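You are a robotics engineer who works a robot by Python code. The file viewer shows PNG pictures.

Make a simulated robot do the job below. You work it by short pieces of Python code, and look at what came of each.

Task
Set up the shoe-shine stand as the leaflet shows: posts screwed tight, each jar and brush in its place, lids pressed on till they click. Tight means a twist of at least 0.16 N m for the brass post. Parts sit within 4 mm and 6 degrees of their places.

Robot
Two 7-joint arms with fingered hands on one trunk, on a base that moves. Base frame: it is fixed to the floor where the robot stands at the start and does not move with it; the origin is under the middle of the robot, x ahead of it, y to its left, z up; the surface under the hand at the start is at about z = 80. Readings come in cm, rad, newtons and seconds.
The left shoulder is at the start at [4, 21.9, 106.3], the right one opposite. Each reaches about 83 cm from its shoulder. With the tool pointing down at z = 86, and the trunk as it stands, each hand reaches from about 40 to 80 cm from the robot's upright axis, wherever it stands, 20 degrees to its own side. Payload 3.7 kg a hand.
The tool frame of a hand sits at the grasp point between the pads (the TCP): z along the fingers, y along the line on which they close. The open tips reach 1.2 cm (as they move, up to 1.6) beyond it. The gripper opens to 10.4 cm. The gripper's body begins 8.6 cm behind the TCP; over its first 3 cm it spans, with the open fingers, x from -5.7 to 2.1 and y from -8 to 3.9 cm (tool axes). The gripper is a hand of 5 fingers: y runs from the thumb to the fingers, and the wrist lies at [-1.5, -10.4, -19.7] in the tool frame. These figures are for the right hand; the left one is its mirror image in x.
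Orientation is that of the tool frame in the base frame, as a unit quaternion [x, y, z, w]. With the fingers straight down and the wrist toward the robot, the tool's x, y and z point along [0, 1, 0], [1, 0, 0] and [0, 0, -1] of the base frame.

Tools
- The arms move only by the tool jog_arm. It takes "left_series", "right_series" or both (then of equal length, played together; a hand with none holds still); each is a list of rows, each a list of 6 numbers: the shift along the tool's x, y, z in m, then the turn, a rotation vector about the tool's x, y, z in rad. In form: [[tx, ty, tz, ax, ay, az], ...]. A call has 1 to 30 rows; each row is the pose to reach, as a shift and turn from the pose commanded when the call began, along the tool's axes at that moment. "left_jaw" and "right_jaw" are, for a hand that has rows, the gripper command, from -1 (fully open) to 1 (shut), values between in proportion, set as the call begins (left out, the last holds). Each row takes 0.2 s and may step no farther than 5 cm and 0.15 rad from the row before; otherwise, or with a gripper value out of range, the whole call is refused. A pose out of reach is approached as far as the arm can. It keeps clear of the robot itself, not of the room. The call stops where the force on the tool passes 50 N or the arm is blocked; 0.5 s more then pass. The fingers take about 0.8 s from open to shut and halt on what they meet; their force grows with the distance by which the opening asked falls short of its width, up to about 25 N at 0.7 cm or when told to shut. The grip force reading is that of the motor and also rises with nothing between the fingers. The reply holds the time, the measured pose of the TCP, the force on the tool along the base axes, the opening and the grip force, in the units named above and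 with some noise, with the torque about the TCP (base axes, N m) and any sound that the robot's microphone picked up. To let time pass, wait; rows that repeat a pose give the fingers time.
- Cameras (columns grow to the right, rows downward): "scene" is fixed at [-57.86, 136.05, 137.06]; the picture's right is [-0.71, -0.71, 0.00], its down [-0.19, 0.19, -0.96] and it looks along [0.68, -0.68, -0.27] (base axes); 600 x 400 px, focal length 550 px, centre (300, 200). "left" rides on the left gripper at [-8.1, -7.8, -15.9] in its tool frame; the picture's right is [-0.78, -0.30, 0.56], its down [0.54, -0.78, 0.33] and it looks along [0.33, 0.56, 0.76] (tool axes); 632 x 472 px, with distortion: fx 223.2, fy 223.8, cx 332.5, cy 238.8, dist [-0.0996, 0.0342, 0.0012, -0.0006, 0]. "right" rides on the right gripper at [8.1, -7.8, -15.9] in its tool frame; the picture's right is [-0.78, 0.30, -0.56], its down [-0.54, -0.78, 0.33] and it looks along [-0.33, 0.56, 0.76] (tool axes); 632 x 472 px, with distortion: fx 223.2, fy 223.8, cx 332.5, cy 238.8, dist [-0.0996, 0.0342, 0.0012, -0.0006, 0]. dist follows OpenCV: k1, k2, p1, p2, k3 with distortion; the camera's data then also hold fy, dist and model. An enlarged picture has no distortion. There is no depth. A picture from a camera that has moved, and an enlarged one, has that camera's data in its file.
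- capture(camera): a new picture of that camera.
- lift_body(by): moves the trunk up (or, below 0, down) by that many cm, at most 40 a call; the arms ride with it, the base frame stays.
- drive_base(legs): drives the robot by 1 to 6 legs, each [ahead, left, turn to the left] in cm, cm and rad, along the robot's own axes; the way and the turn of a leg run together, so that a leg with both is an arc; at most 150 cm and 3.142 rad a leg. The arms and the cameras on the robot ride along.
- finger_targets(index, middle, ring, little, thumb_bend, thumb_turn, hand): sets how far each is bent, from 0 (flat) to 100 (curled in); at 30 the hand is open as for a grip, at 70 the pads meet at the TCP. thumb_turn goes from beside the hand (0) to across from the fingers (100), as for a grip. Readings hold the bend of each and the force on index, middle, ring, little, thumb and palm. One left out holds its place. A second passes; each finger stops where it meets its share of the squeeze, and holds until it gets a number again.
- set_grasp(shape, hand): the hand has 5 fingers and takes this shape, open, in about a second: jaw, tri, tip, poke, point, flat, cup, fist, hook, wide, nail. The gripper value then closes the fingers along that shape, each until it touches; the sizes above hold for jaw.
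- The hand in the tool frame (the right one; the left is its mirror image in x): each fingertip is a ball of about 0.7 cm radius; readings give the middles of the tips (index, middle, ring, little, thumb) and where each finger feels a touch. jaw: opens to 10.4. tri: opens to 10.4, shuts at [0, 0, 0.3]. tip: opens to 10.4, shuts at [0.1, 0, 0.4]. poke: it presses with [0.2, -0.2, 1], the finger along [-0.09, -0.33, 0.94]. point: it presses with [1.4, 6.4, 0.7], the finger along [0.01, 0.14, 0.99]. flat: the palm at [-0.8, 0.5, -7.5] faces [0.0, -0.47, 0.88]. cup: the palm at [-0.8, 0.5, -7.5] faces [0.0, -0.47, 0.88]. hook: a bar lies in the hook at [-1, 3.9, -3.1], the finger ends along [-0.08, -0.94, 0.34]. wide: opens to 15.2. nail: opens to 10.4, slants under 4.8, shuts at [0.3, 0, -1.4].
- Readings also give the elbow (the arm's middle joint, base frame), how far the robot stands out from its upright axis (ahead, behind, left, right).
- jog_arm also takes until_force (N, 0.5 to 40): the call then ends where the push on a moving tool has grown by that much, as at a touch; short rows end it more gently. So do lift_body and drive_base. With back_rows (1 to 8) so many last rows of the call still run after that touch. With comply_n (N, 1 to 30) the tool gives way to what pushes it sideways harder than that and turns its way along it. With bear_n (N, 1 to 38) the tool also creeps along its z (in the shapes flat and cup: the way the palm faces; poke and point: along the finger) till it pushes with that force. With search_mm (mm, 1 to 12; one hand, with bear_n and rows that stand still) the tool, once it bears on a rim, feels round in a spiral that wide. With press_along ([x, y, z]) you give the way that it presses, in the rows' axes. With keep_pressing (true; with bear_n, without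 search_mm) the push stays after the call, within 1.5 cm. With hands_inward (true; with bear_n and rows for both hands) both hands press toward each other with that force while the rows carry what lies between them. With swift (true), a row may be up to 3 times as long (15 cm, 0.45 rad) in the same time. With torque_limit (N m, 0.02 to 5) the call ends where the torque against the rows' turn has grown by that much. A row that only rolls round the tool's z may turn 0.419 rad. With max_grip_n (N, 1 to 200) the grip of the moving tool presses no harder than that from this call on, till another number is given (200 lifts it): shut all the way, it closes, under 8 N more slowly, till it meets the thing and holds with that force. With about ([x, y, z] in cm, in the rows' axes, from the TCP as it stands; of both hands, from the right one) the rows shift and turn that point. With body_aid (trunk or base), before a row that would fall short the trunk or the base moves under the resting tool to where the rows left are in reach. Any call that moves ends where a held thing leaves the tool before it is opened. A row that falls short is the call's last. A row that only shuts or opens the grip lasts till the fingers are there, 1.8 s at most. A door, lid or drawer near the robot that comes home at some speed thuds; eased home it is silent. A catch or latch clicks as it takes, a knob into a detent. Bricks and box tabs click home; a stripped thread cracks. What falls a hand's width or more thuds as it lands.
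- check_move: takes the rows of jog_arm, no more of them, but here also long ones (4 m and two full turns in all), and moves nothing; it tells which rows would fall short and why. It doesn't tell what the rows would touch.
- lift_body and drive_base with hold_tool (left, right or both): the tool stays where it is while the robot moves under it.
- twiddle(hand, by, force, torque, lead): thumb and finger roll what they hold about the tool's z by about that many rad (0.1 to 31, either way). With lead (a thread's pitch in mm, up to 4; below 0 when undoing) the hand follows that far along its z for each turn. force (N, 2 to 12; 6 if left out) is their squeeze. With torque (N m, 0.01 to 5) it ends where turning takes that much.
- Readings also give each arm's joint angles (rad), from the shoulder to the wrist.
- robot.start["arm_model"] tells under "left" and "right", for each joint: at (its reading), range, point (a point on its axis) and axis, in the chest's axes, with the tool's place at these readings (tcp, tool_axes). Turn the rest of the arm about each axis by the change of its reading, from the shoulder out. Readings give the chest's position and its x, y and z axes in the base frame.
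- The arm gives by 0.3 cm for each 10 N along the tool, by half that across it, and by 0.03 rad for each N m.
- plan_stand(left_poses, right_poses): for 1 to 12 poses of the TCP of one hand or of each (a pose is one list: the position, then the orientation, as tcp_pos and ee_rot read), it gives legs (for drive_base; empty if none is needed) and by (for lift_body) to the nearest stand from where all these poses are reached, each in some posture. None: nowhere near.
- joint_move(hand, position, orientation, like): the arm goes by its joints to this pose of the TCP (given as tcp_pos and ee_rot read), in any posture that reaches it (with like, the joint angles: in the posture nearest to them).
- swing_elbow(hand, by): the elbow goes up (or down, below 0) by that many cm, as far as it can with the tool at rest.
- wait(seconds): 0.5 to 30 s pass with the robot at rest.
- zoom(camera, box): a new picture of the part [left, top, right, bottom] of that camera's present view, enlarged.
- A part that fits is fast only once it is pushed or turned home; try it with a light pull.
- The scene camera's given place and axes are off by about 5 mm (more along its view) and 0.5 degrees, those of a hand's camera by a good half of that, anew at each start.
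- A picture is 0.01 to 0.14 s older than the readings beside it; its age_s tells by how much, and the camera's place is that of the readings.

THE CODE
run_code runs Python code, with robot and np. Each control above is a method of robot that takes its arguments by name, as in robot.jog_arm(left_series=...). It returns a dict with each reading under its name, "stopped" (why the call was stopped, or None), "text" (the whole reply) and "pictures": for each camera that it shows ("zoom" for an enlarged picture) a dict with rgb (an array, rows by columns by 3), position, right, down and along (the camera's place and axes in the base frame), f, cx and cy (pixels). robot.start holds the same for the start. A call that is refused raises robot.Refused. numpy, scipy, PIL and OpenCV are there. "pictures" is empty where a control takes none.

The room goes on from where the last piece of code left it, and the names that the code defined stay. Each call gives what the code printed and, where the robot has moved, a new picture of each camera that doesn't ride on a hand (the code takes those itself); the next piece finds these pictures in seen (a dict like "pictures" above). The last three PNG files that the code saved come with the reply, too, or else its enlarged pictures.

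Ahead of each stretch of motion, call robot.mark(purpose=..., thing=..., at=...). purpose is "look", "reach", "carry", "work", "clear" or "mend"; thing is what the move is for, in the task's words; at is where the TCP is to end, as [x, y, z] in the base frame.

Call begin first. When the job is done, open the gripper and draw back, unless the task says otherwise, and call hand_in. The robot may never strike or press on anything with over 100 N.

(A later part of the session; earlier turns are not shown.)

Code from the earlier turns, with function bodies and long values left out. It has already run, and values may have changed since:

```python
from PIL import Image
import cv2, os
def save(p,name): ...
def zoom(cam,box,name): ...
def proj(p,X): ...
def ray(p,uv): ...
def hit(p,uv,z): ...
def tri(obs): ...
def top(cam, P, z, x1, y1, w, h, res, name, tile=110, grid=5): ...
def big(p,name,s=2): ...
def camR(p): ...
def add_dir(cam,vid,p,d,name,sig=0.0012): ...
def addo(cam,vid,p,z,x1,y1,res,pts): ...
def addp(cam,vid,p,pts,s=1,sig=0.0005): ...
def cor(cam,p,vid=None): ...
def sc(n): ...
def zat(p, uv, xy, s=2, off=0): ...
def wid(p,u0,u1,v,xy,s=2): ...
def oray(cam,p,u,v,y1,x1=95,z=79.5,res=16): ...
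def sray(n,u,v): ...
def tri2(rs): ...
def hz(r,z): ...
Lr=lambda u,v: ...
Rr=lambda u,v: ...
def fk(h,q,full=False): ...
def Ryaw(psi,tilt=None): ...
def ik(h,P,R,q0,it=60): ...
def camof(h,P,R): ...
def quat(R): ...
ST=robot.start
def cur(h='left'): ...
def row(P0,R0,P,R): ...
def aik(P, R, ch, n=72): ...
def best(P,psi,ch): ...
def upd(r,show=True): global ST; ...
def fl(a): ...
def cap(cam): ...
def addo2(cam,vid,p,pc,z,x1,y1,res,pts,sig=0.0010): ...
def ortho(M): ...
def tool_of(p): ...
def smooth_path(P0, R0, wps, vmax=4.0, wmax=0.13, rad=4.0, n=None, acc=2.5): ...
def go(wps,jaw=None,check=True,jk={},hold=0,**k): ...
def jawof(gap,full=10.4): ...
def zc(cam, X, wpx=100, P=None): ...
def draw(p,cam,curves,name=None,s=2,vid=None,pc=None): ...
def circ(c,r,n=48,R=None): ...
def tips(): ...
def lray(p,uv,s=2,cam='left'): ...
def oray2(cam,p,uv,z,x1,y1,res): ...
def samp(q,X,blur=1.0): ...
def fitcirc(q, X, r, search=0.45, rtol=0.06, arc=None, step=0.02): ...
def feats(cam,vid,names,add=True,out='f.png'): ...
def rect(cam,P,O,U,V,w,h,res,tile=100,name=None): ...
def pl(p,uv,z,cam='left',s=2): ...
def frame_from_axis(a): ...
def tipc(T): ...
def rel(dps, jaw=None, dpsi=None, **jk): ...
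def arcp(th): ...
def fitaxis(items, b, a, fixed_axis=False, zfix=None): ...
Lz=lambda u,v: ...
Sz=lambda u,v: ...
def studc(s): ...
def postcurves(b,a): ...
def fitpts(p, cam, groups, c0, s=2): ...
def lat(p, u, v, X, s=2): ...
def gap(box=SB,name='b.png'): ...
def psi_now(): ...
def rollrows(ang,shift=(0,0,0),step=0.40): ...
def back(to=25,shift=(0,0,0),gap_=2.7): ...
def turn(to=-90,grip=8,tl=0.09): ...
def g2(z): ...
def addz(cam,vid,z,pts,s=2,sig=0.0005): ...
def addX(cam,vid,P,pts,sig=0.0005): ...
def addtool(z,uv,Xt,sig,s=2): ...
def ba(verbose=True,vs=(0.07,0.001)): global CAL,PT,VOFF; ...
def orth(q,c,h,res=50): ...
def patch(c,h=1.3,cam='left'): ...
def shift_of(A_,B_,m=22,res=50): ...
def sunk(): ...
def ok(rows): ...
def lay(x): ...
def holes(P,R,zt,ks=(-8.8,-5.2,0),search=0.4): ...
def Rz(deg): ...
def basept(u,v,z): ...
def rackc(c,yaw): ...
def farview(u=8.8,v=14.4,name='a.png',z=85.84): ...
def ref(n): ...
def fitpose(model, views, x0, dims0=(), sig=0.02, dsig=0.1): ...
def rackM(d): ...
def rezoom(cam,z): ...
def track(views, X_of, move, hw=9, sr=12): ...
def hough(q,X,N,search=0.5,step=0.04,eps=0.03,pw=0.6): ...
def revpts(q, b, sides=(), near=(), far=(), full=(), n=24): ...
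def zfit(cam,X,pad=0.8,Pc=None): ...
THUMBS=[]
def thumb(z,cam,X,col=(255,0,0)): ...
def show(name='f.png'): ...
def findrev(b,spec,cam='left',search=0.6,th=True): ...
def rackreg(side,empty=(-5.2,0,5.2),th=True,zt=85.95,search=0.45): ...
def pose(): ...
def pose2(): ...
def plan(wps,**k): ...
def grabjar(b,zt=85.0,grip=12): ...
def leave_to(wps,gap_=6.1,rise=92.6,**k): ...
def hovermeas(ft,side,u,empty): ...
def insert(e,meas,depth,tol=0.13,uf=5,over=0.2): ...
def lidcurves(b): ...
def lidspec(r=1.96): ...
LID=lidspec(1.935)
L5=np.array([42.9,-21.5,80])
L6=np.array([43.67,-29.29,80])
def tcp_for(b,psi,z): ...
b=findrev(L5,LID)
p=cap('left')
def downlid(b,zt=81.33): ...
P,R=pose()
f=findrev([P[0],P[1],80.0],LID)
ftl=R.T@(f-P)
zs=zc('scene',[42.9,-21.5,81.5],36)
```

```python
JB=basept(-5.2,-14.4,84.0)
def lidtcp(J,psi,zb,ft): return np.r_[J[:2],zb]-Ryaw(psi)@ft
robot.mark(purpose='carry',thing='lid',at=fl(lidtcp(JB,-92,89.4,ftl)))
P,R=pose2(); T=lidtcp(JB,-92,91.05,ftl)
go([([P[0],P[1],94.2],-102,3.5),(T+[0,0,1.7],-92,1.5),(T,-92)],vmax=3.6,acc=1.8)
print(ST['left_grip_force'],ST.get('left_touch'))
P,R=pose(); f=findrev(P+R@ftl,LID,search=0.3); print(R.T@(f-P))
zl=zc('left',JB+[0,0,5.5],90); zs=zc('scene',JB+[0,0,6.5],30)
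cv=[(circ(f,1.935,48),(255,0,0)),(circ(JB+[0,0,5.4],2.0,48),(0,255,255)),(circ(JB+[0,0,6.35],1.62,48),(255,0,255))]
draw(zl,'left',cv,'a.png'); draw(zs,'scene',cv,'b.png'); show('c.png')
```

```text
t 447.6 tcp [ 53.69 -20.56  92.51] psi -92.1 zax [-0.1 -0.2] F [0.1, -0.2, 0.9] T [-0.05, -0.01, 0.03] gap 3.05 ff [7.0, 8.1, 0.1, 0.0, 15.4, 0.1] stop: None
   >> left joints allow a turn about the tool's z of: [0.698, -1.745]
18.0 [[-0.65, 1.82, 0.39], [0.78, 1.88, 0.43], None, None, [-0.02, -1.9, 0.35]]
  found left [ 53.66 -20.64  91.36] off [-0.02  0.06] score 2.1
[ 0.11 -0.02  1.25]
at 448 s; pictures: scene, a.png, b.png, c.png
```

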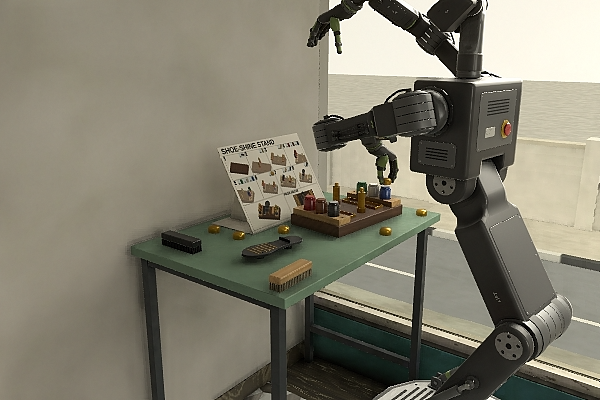

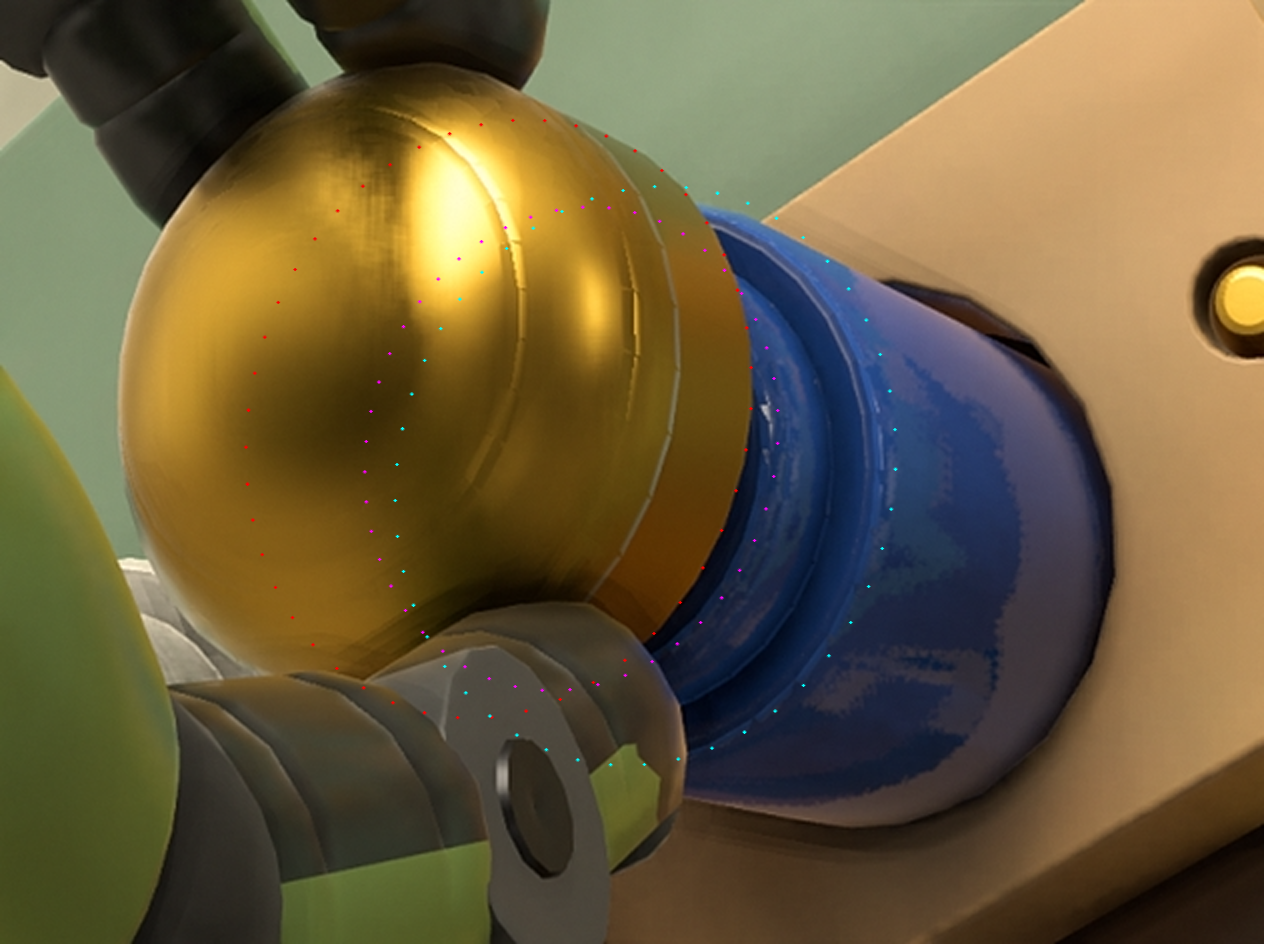

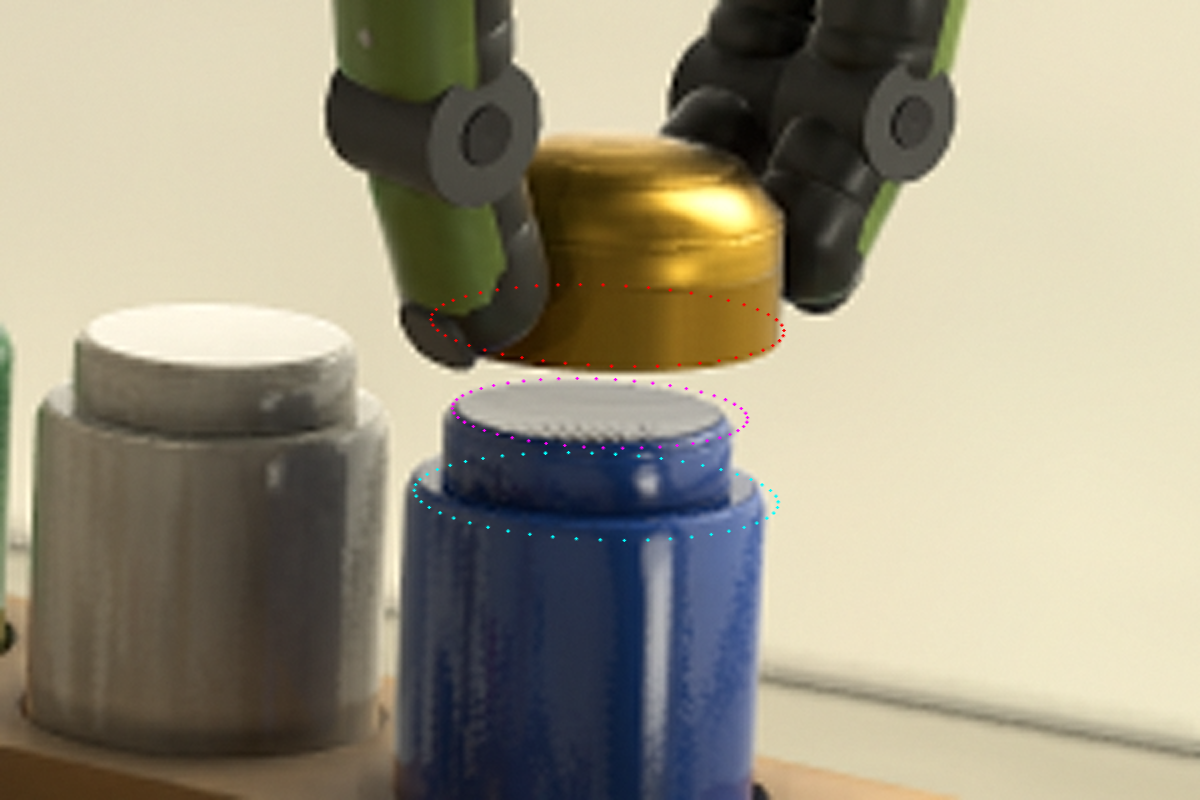

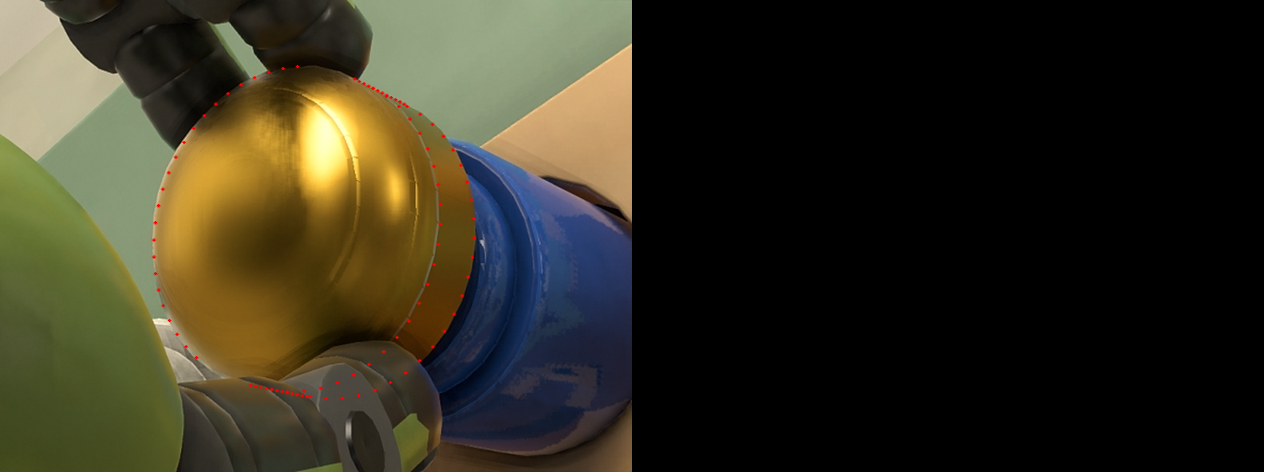

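```python
JARN=dict(sides=[(2.4,5.2,2.0)],near=[(5.6,1.59),(5.6,1.89)])
def lidmeas(J,ft):
    P,R=pose(); f=findrev(P+R@ft,LID,search=0.25); j=findrev(J,JARN,search=0.4)
    e=f-j-[0,0,6.4]; print('  lid error',e,'lateral',e[:2]@[-.707,-.707],'in tool',R.T@(f-P)); return e
e=lidmeas(JB,ftl); e=lidmeas(JB,ftl); show('a.png')
```

```text
found left [ 53.65 -20.64  91.36] off [-0.03  0.06] score 2.0
  found left [ 53.78 -20.6   84.  ] off [0.09 0.02] score 1.7
  lid error [-0.13 -0.04  0.96] lateral 0.12040355660865204 in tool [ 0.1  -0.02  1.25]
  found left [ 53.65 -20.64  91.36] off [-0.03  0.06] score 2.0
  found left [ 53.78 -20.6   84.  ] off [0.09 0.02] score 1.7
  lid error [-0.13 -0.04  0.96] lateral 0.12040355660865204 in tool [ 0.1  -0.02  1.25]
at 448 s; pictures: a.png
```

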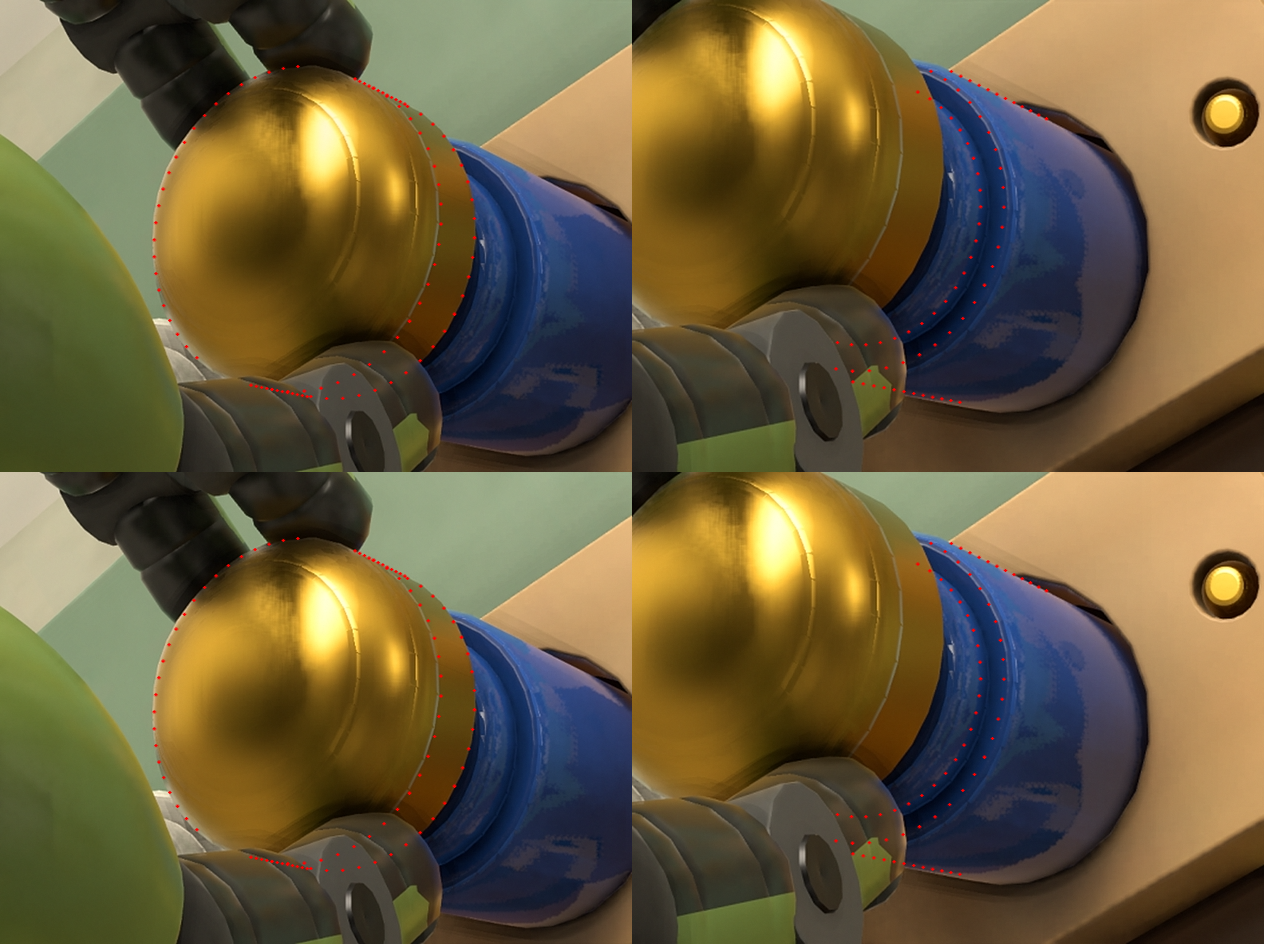

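```python
zl=zc('left',JB+[-0.9,0.9,5.6],72)
q=cor('left',zl)
J=np.array([53.72,-20.53,84.0])
# radial profile at the shoulder's plane
v=q['position']-J; a0=np.arctan2(v[1],v[0])
rr=np.arange(1.0,2.6,0.01); aa=a0+np.linspace(-1.6,1.9,180)
X=J+np.stack([rr[:,None]*np.cos(aa),rr[:,None]*np.sin(aa),5.6+0*rr[:,None]*aa],-1)
im=samp(q,X,0.5); im=np.clip(im*1.8,0,255).astype(np.uint8); im=cv2.resize(im,None,fx=6,fy=5,interpolation=cv2.INTER_CUBIC)
for r in np.arange(1.0,2.6,0.1): v_=int((r-1.0)*500+2); cv2.line(im,(0,v_),(30,v_),(255,255,0),1); cv2.line(im,(1050,v_),(1080,v_),(255,255,0),1); cv2.putText(im,'%.1f'%r,(32,v_+4),0,0.45,(255,255,0),1)
Image.fromarray(im).save('a.png'); big(zl,'b.png',2); print(np.degrees(a0))
```

```text
134.59848492086158
at 448 s; pictures: a.png, b.png
```

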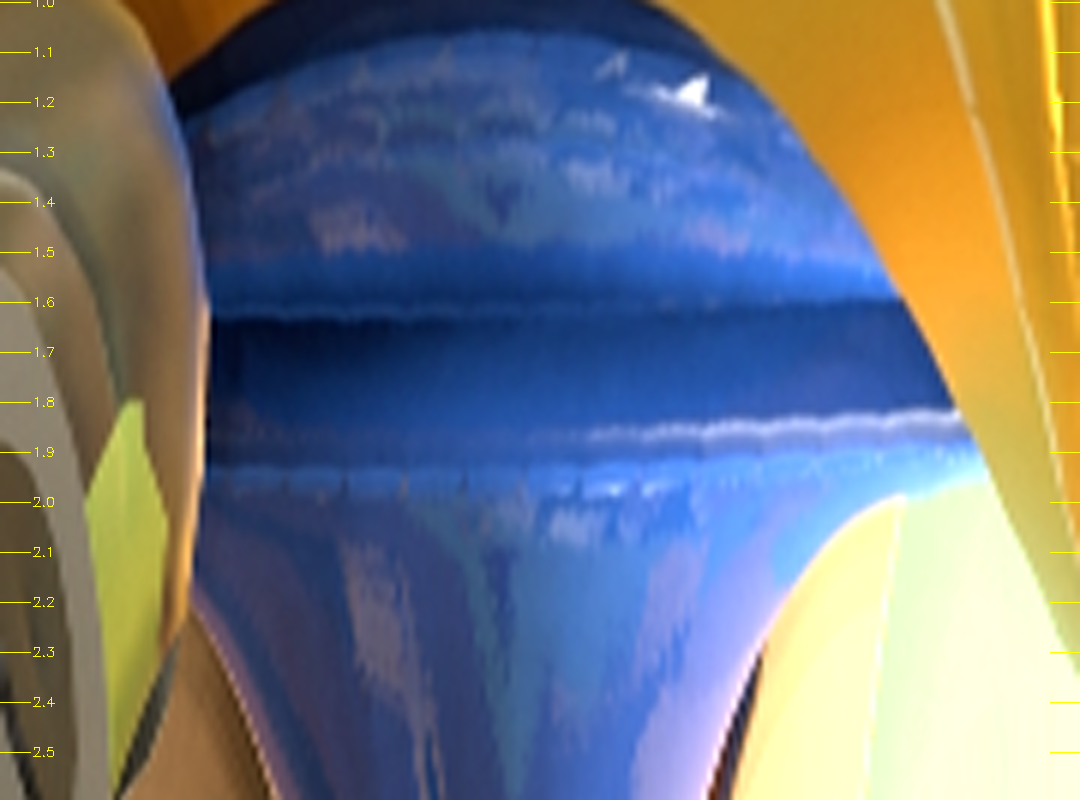

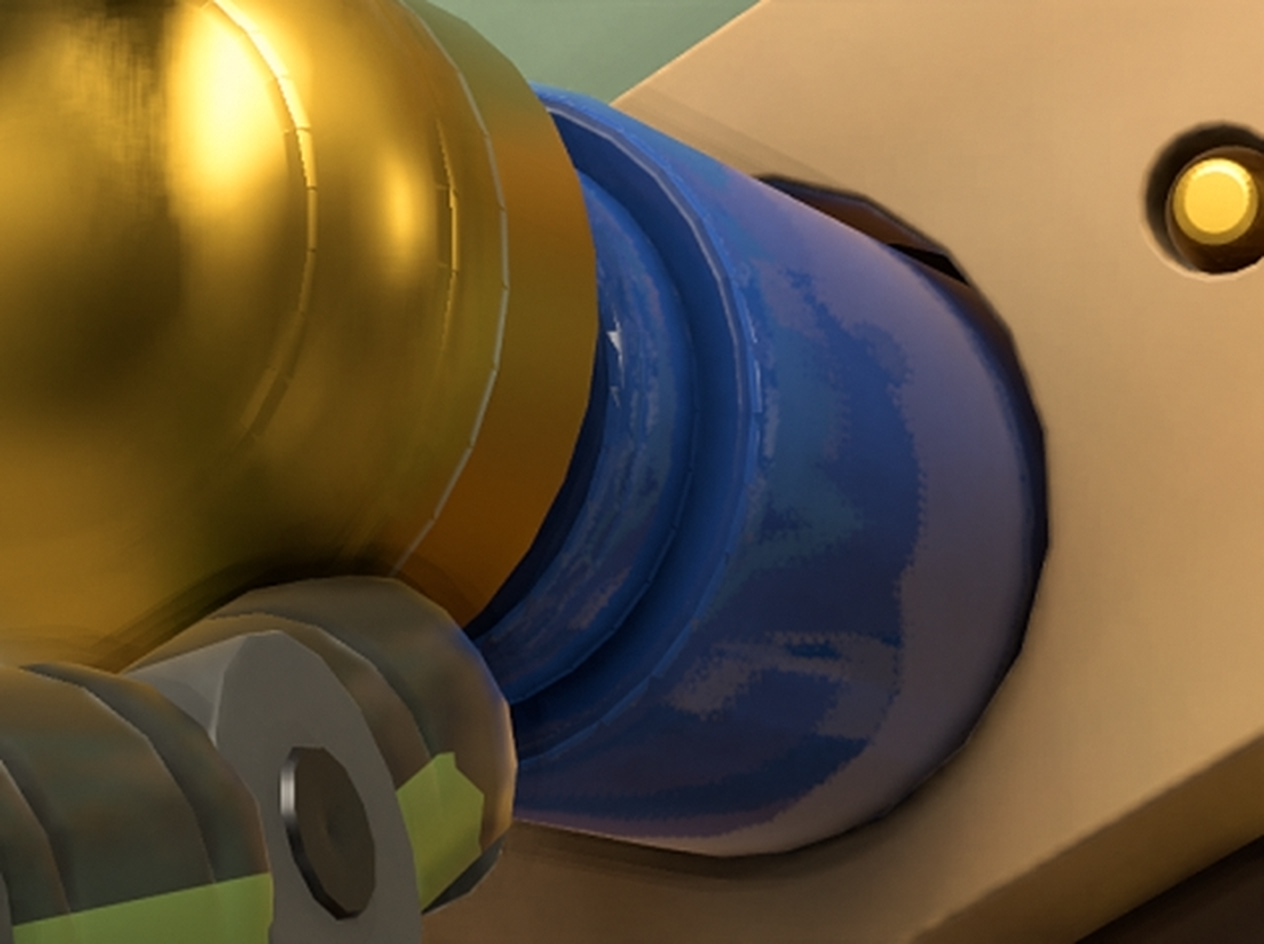

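```python
JARN=dict(sides=[(2.4,5.2,2.0)],near=[(5.6,1.61),(5.6,1.85),(6.4,1.54)])
THUMBS.clear(); e=lidmeas(JB,ftl)
z0=pose2()[0][2]; d=np.r_[-e[:2],0]*0.85; h=e[2]
r=rel([d*.7+[0,0,-0.3],d+[0,0,-(h-0.3)],d+[0,0,-h],d+[0,0,-h-0.25],d+[0,0,-h-0.5],d+[0,0,-h-0.75],d+[0,0,-h-0.9]],until_force=3)
print('gone',z0-pose2()[0][2],h)
e=lidmeas(JB,ftl); show('a.png'); zs=zc('scene',JB+[0,0,6.5],30); big(zs,'b.png',2)
```

```text
found left [ 53.65 -20.64  91.36] off [-0.03  0.06] score 2.1
  found left [ 53.76 -20.56  84.  ] off [0.06 0.06] score 1.6
  lid error [-0.1  -0.07  0.96] lateral 0.12605955660865142 in tool [ 0.1  -0.02  1.25]
t 449.5 tcp [ 53.73 -20.58  90.92] psi -92.1 zax [-0.1 -0.1] F [-0.9, -0.4, -0.6] T [0.0, 0.0, 0.03] gap 3.05 ff [7.0, 8.2, 0.0, 0.0, 15.7, 0.1] stop: stopped in row 7 (left hand): the force on the tool changed by as much as was asked; the commanded pose now lies on the row's line, as far along as the tool got
   >> left joints allow a turn about the tool's z of: [0.698, -1.745] | heard: snap | stopped in row 7 (left hand): the force on the tool changed by as much as was asked; the commanded pose now lies on the row's line, as far along as the tool got
gone 1.608079057382227 0.9564233195586009
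  found left [ 53.83 -20.6   89.73] off [-0.03  0.06] score 2.1
  found left [ 53.82 -20.58  84.  ] off [0.12 0.04] score 1.7
  lid error [ 0.01 -0.02 -0.67] lateral 0.005527885911802986 in tool [ 0.1  -0.02  1.25]
at 450 s; pictures: scene, a.png, b.png
```

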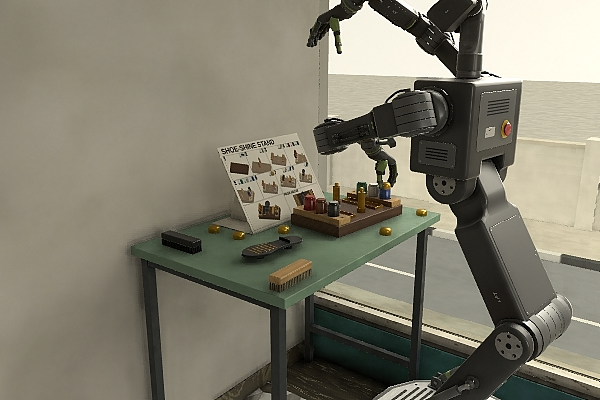

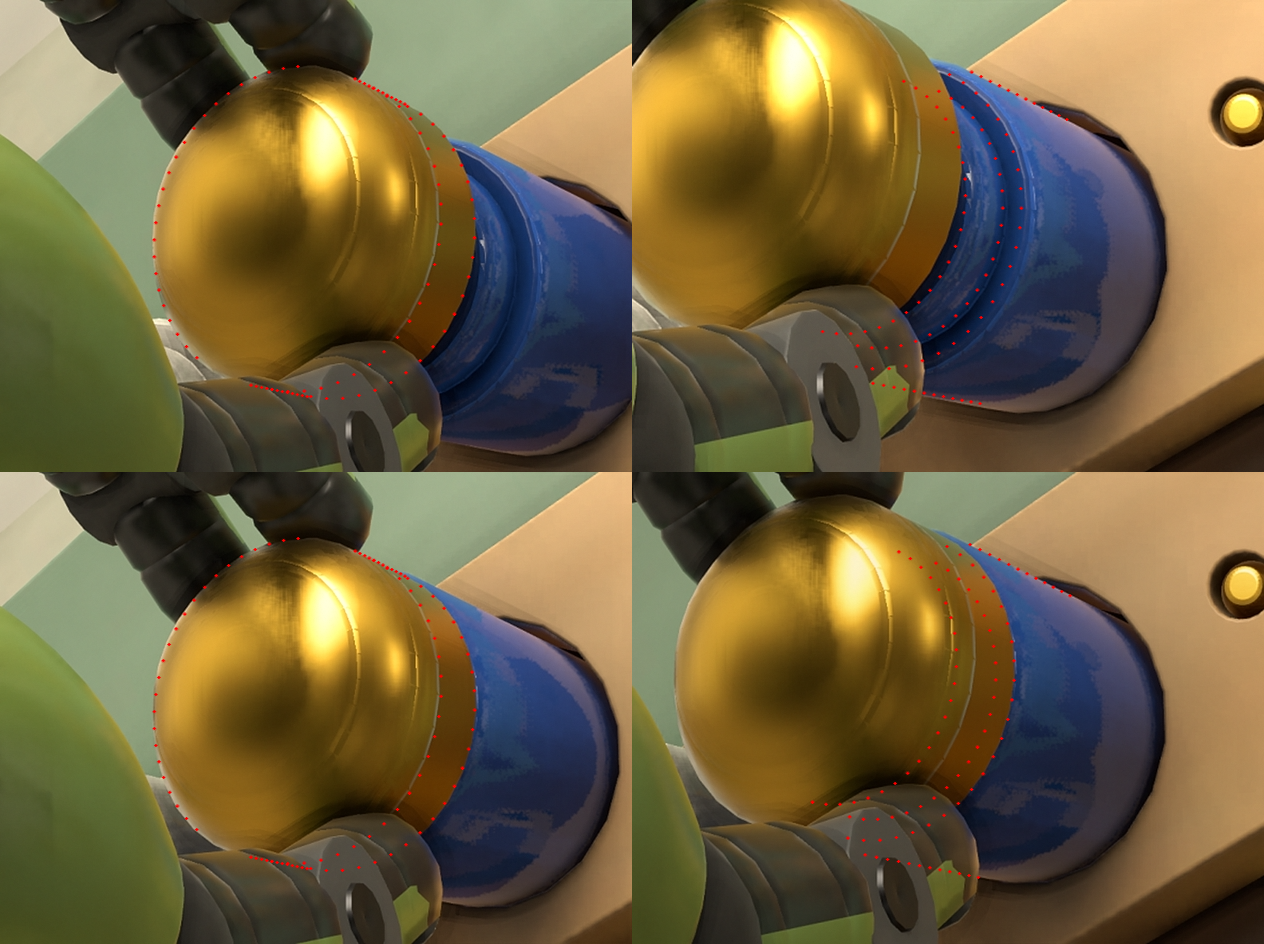

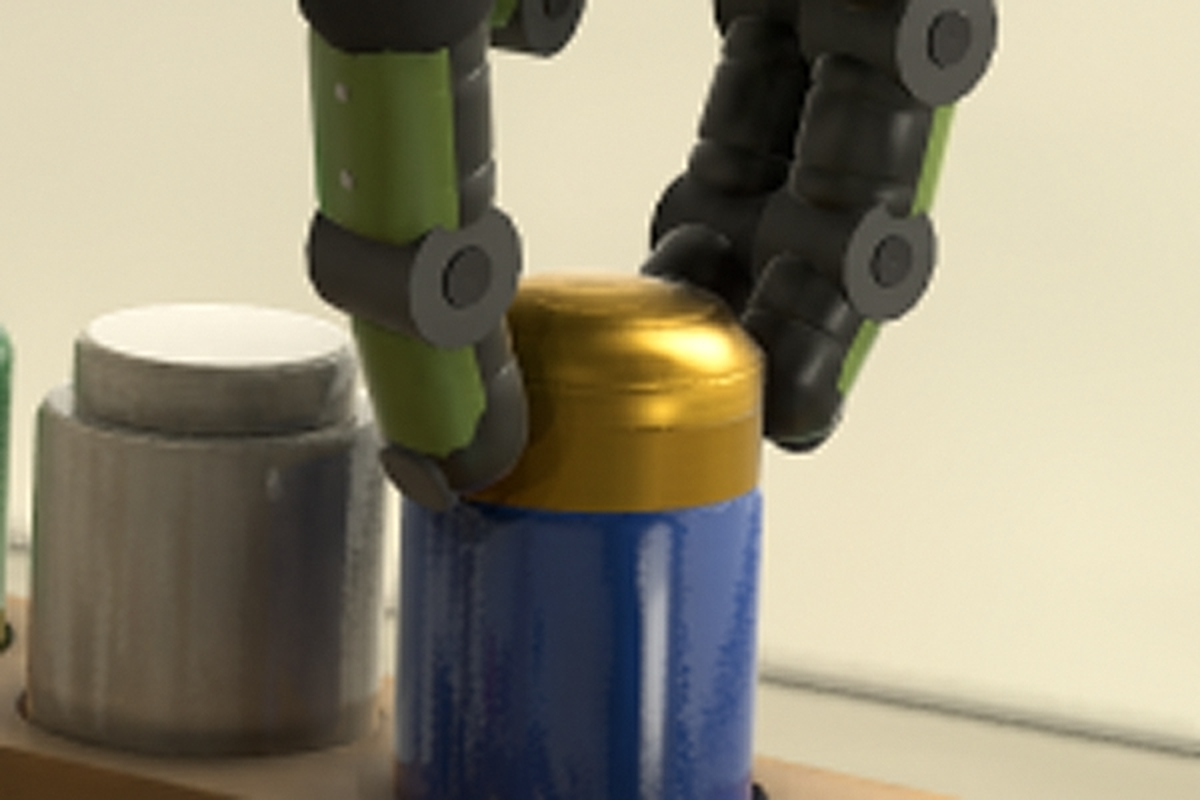

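```python
robot.mark(purpose='work',thing='lid',at=fl(pose2()[0]))
zseat=pose2()[0][2]
r=rel([[0,0,-0.15],[0,0,-0.3],[0,0,-0.45],[0,0,-0.55]],until_force=9)
zp=pose2()[0][2]; print(zseat-zp,ST.get('left_touch'))
z1=zc('scene',JB+[0,0,6.5],30)
r=rel([[0,0,0.3],[0,0,0.6]])
print(pose2()[0][2]-zseat)
z2=zc('scene',JB+[0,0,6.5],30)
Image.fromarray(np.hstack([cv2.resize(np.asarray(z['rgb']),None,fx=2,fy=2,interpolation=cv2.INTER_CUBIC)[:,250:950] for z in (z1,z2)])).save('a.png')
```

```text
t 450.6 tcp [ 53.66 -20.63  90.94] psi -92.1 zax [-0.  -0.3] F [-1.8, 1.8, 7.0] T [0.07, 0.0, -0.03] gap 3.09 ff [7.0, 8.1, 0.0, 0.1, 17.9, 0.1] stop: None
   >> left joints allow a turn about the tool's z of: [0.698, -1.745]
0.030400784341949816 [[-0.67, 1.76, 0.29], [0.8, 1.81, 0.34], None, None, [-0.02, -1.9, 0.25]]
t 451.3 tcp [ 53.82 -20.64  90.96] psi -92.1 zax [-0.1 -0.1] F [-1.1, -0.3, -0.3] T [0.02, 0.0, 0.03] gap 3.08 ff [7.5, 8.0, 0.0, 0.0, 16.3, 0.0] stop: None
   >> left joints allow a turn about the tool's z of: [0.698, -1.745]
0.022813871996234525
at 451 s; pictures: scene, a.png
```

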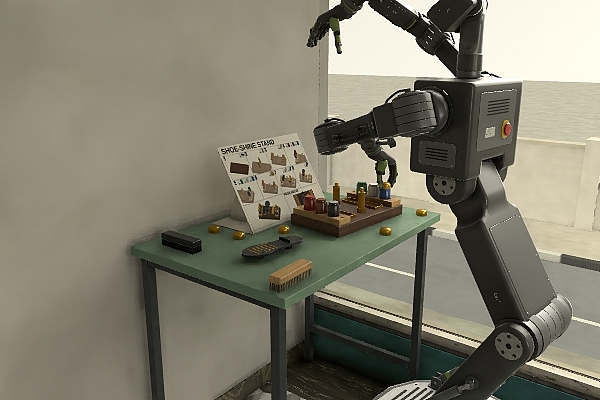

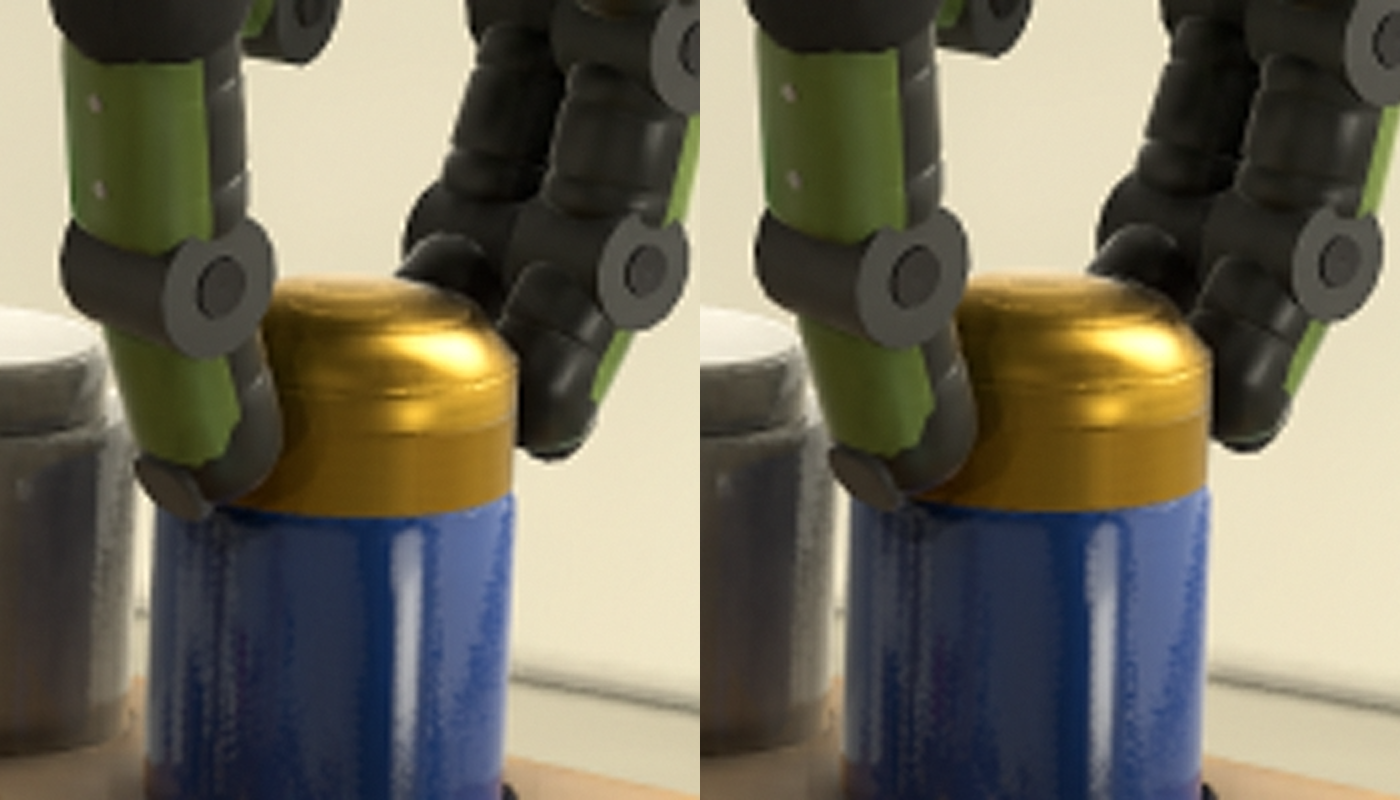

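```python
r=rel([[0,0,0.18],[0,0,0.35]])
print(pose2()[0][2]-zseat)
z2=zc('scene',JB+[0,0,6.5],30)
Image.fromarray(np.hstack([cv2.resize(np.asarray(z['rgb']),None,fx=2,fy=2,interpolation=cv2.INTER_CUBIC)[:,250:950] for z in (z1,z2)])).save('a.png')
```

```text
t 452.1 tcp [ 53.68 -20.53  91.3 ] psi -92.1 zax [-0.1 -0.2] F [-0.5, 0.2, -0.7] T [-0.03, 0.0, 0.01] gap 3.07 ff [7.4, 8.2, 0.0, 0.1, 15.7, 0.0] stop: None
   >> left joints allow a turn about the tool's z of: [0.698, -1.745]
0.3951998638295464
at 452 s; pictures: scene, a.png
```

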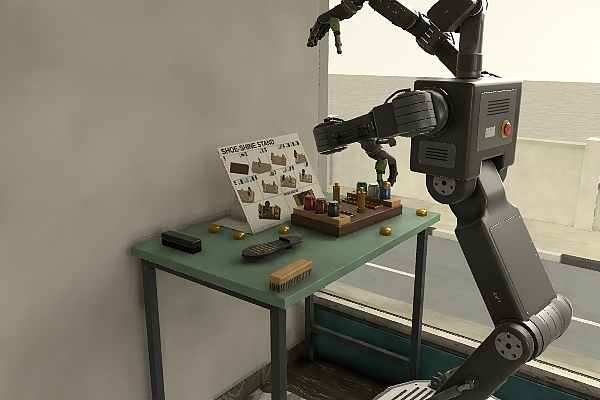

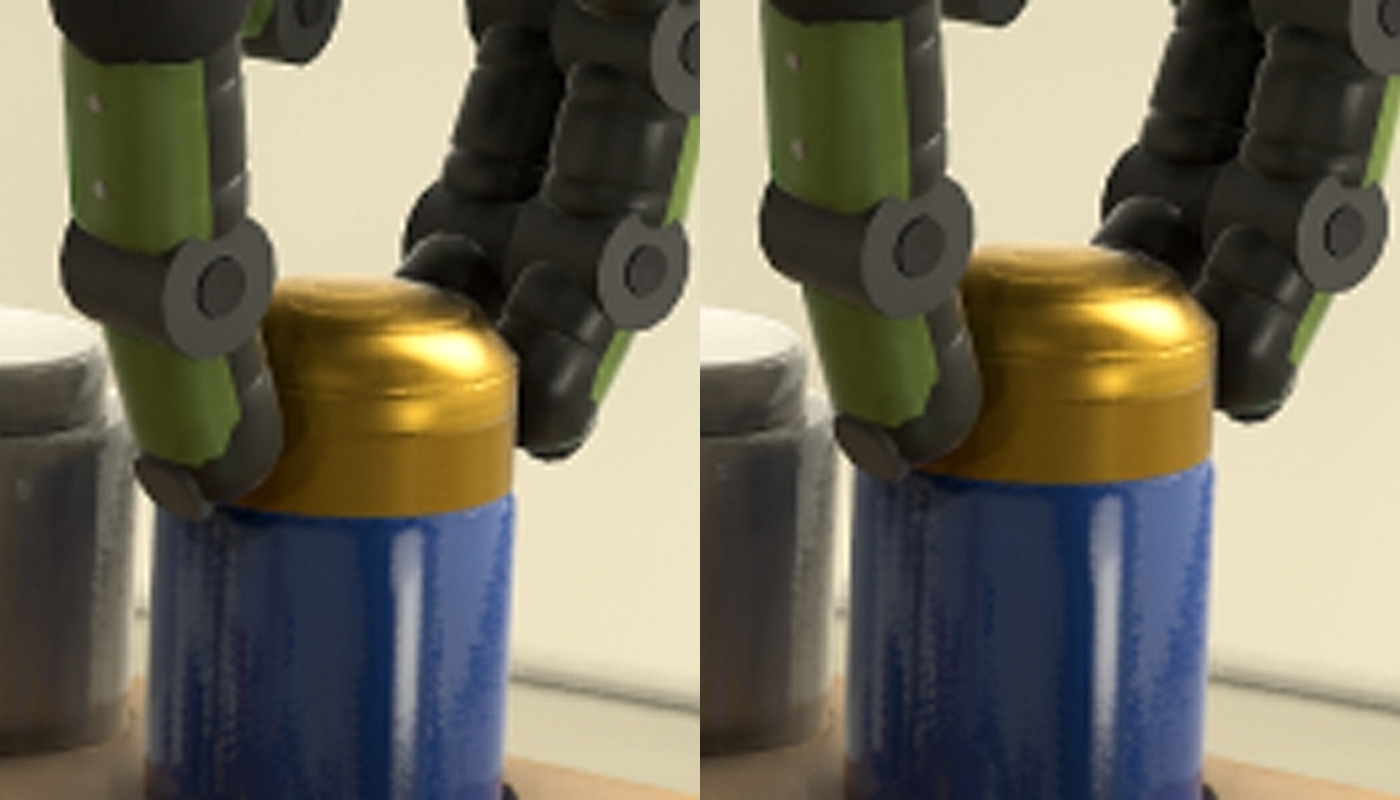

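```python
r=rel([[0,0,-0.25],[0,0,-0.42]],until_force=4)
THUMBS.clear()
robot.mark(purpose='reach',thing='lid',at=fl(tcp_for(L6,-78,81.3)))
leave_to([(tcp_for(L6,-78,93.6)+[0.3,0.3,0],-80,3.5),(tcp_for(L6,-78,84.0),-78)],gap_=5.9,rise=93.4)
b=findrev(L6,LID); 
p=cap('left'); big(p,'a.png',2); show('b.png')
```

```text
t 452.8 tcp [ 53.88 -20.67  90.97] psi -92.1 zax [-0.1 -0.2] F [-0.5, 0.5, -0.4] T [0.05, 0.0, 0.04] gap 3.07 ff [7.4, 8.2, 0.1, 0.0, 15.9, 0.0] stop: None
   >> left joints allow a turn about the tool's z of: [0.698, -1.745]
t 456.1 tcp [ 43.68 -29.09  83.73] psi -78.0 zax [0.1 0.2] F [0.1, 1.1, -0.1] T [0.01, 0.01, 0.0] gap 5.89 ff [0.1, 0.1, 0.1, 0.0, 0.0, 0.1] stop: None
   >> left joints allow a turn about the tool's z of: [0.349, -0.349]
  found left [ 43.84 -29.41  80.  ] off [ 0.17 -0.12] score 2.4
at 456 s; pictures: scene, a.png, b.png
```

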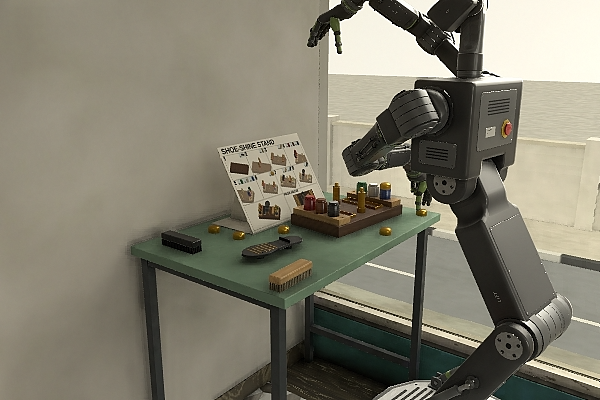

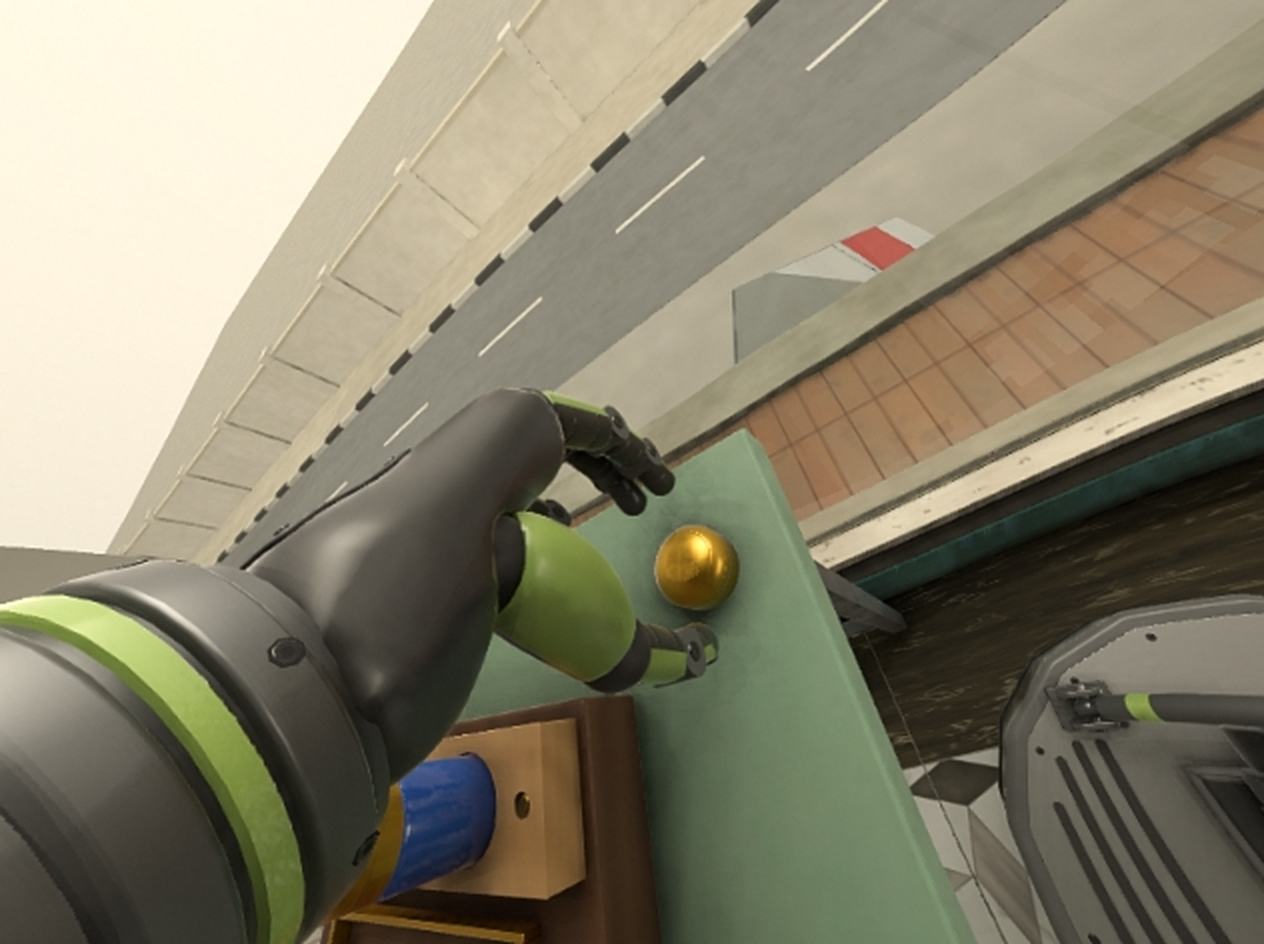

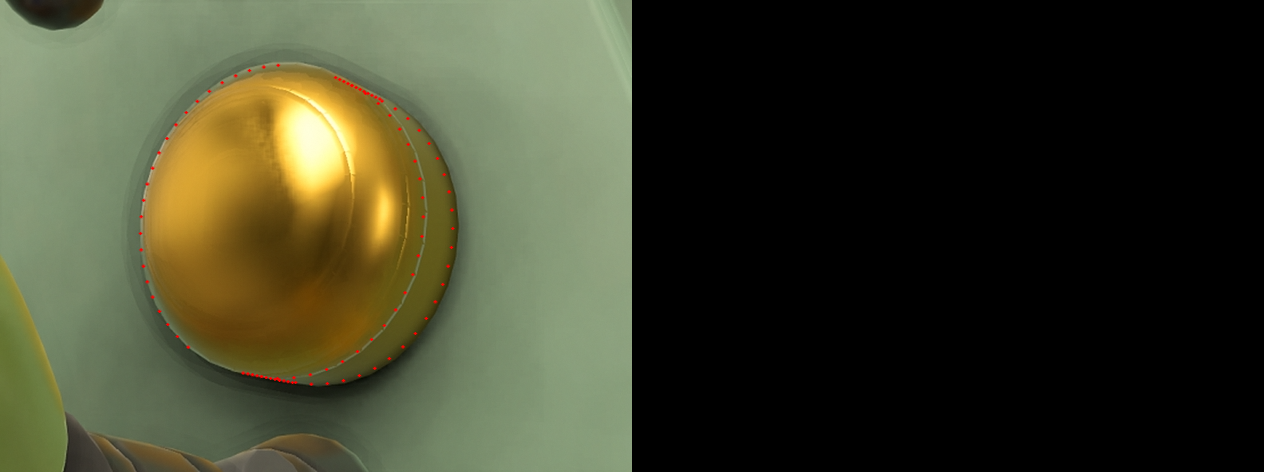

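```python
def grablid(b,zt=81.33):
    P,R=pose(); z0=pose2()[0][2]; d=np.r_[b[:2]-0.08*R[:2,0]-P[:2],0]*0.85; dz=zt-z0
    rel([d*.7+[0,0,dz*.25],d+[0,0,dz*.6],d+[0,0,dz*.85],d+[0,0,dz]],until_force=2.5)
    upd(robot.jog_arm(left_series=[[0]*6]*2,left_jaw=1.0,max_grip_n=18)); print(ST.get('left_touch'))
    assert ST['left_finger forces'][4]>3 and min(ST['left_finger forces'][:2])>1
    P,R=pose(); hb=(pose2()[0][2]+P[2])/2-80.0; f=findrev([P[0],P[1],P[2]-hb],LID); ft=R.T@(f-P); print('  foot in tool',ft); return ft
ftl=grablid(b)
JW=basept(0,-14.4,84.0)
robot.mark(purpose='carry',thing='lid',at=fl(lidtcp(JW,-80,89.6,ftl)))
P,R=pose2(); T=lidtcp(JW,-80,91.0,ftl)
go([([P[0]+0.5,P[1]+0.5,94.8],-78,4.5),(T+[0,0,2.4],-80,1.8),(T,-80)],vmax=3.6,acc=1.8)
e=lidmeas(JW,ftl); show('a.png'); zs=zc('scene',JW+[0,0,6.5],30); big(zs,'b.png',2)
```

```text
t 457.7 tcp [ 43.92 -29.41  81.38] psi -78.1 zax [0.1 0.1] F [-0.1, -0.2, -0.1] T [0.04, -0.02, -0.02] gap 5.89 ff [0.0, 0.0, 0.0, 0.1, 0.0, 0.0] stop: None
   >> left joints allow a turn about the tool's z of: [0.175, -0.175]
t 459.4 tcp [ 43.94 -29.37  81.37] psi -78.0 zax [0.1 0.1] F [-0.4, 0.2, 0.1] T [-0.03, 0.0, -0.03] gap 3.11 ff [8.2, 8.8, 0.1, 0.1, 17.0, 0.0] stop: None
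   >> left joints allow a turn about the tool's z of: [0.175, -0.175]
[[-0.8, 1.79, 0.39], [0.74, 1.71, 0.4], None, None, [-0.11, -1.9, 0.26]]
  found left [ 43.92 -29.29  79.99] off [0.02 0.01] score 1.9
  foot in tool [0.01 0.   1.34]
t 461.8 tcp [ 58.89 -20.59  92.47] psi -79.8 zax [-0.   0.1] F [-0.3, 0.2, -0.7] T [0.0, 0.01, 0.01] gap 2.94 ff [8.0, 9.0, 0.1, 0.1, 16.8, 0.1] stop: None
   >> left joints allow a turn about the tool's z of: [0.524, -1.571]
  found left [ 58.72 -20.48  91.01] off [-0.09  0.05] score 1.8
  found left [ 58.72 -20.36  84.  ] off [-0.18  0.13] score 1.7
  lid error [ 0.01 -0.12  0.61] lateral 0.08124941360575146 in tool [-0.07 -0.06  1.34]
at 462 s; pictures: scene, a.png, b.png
```

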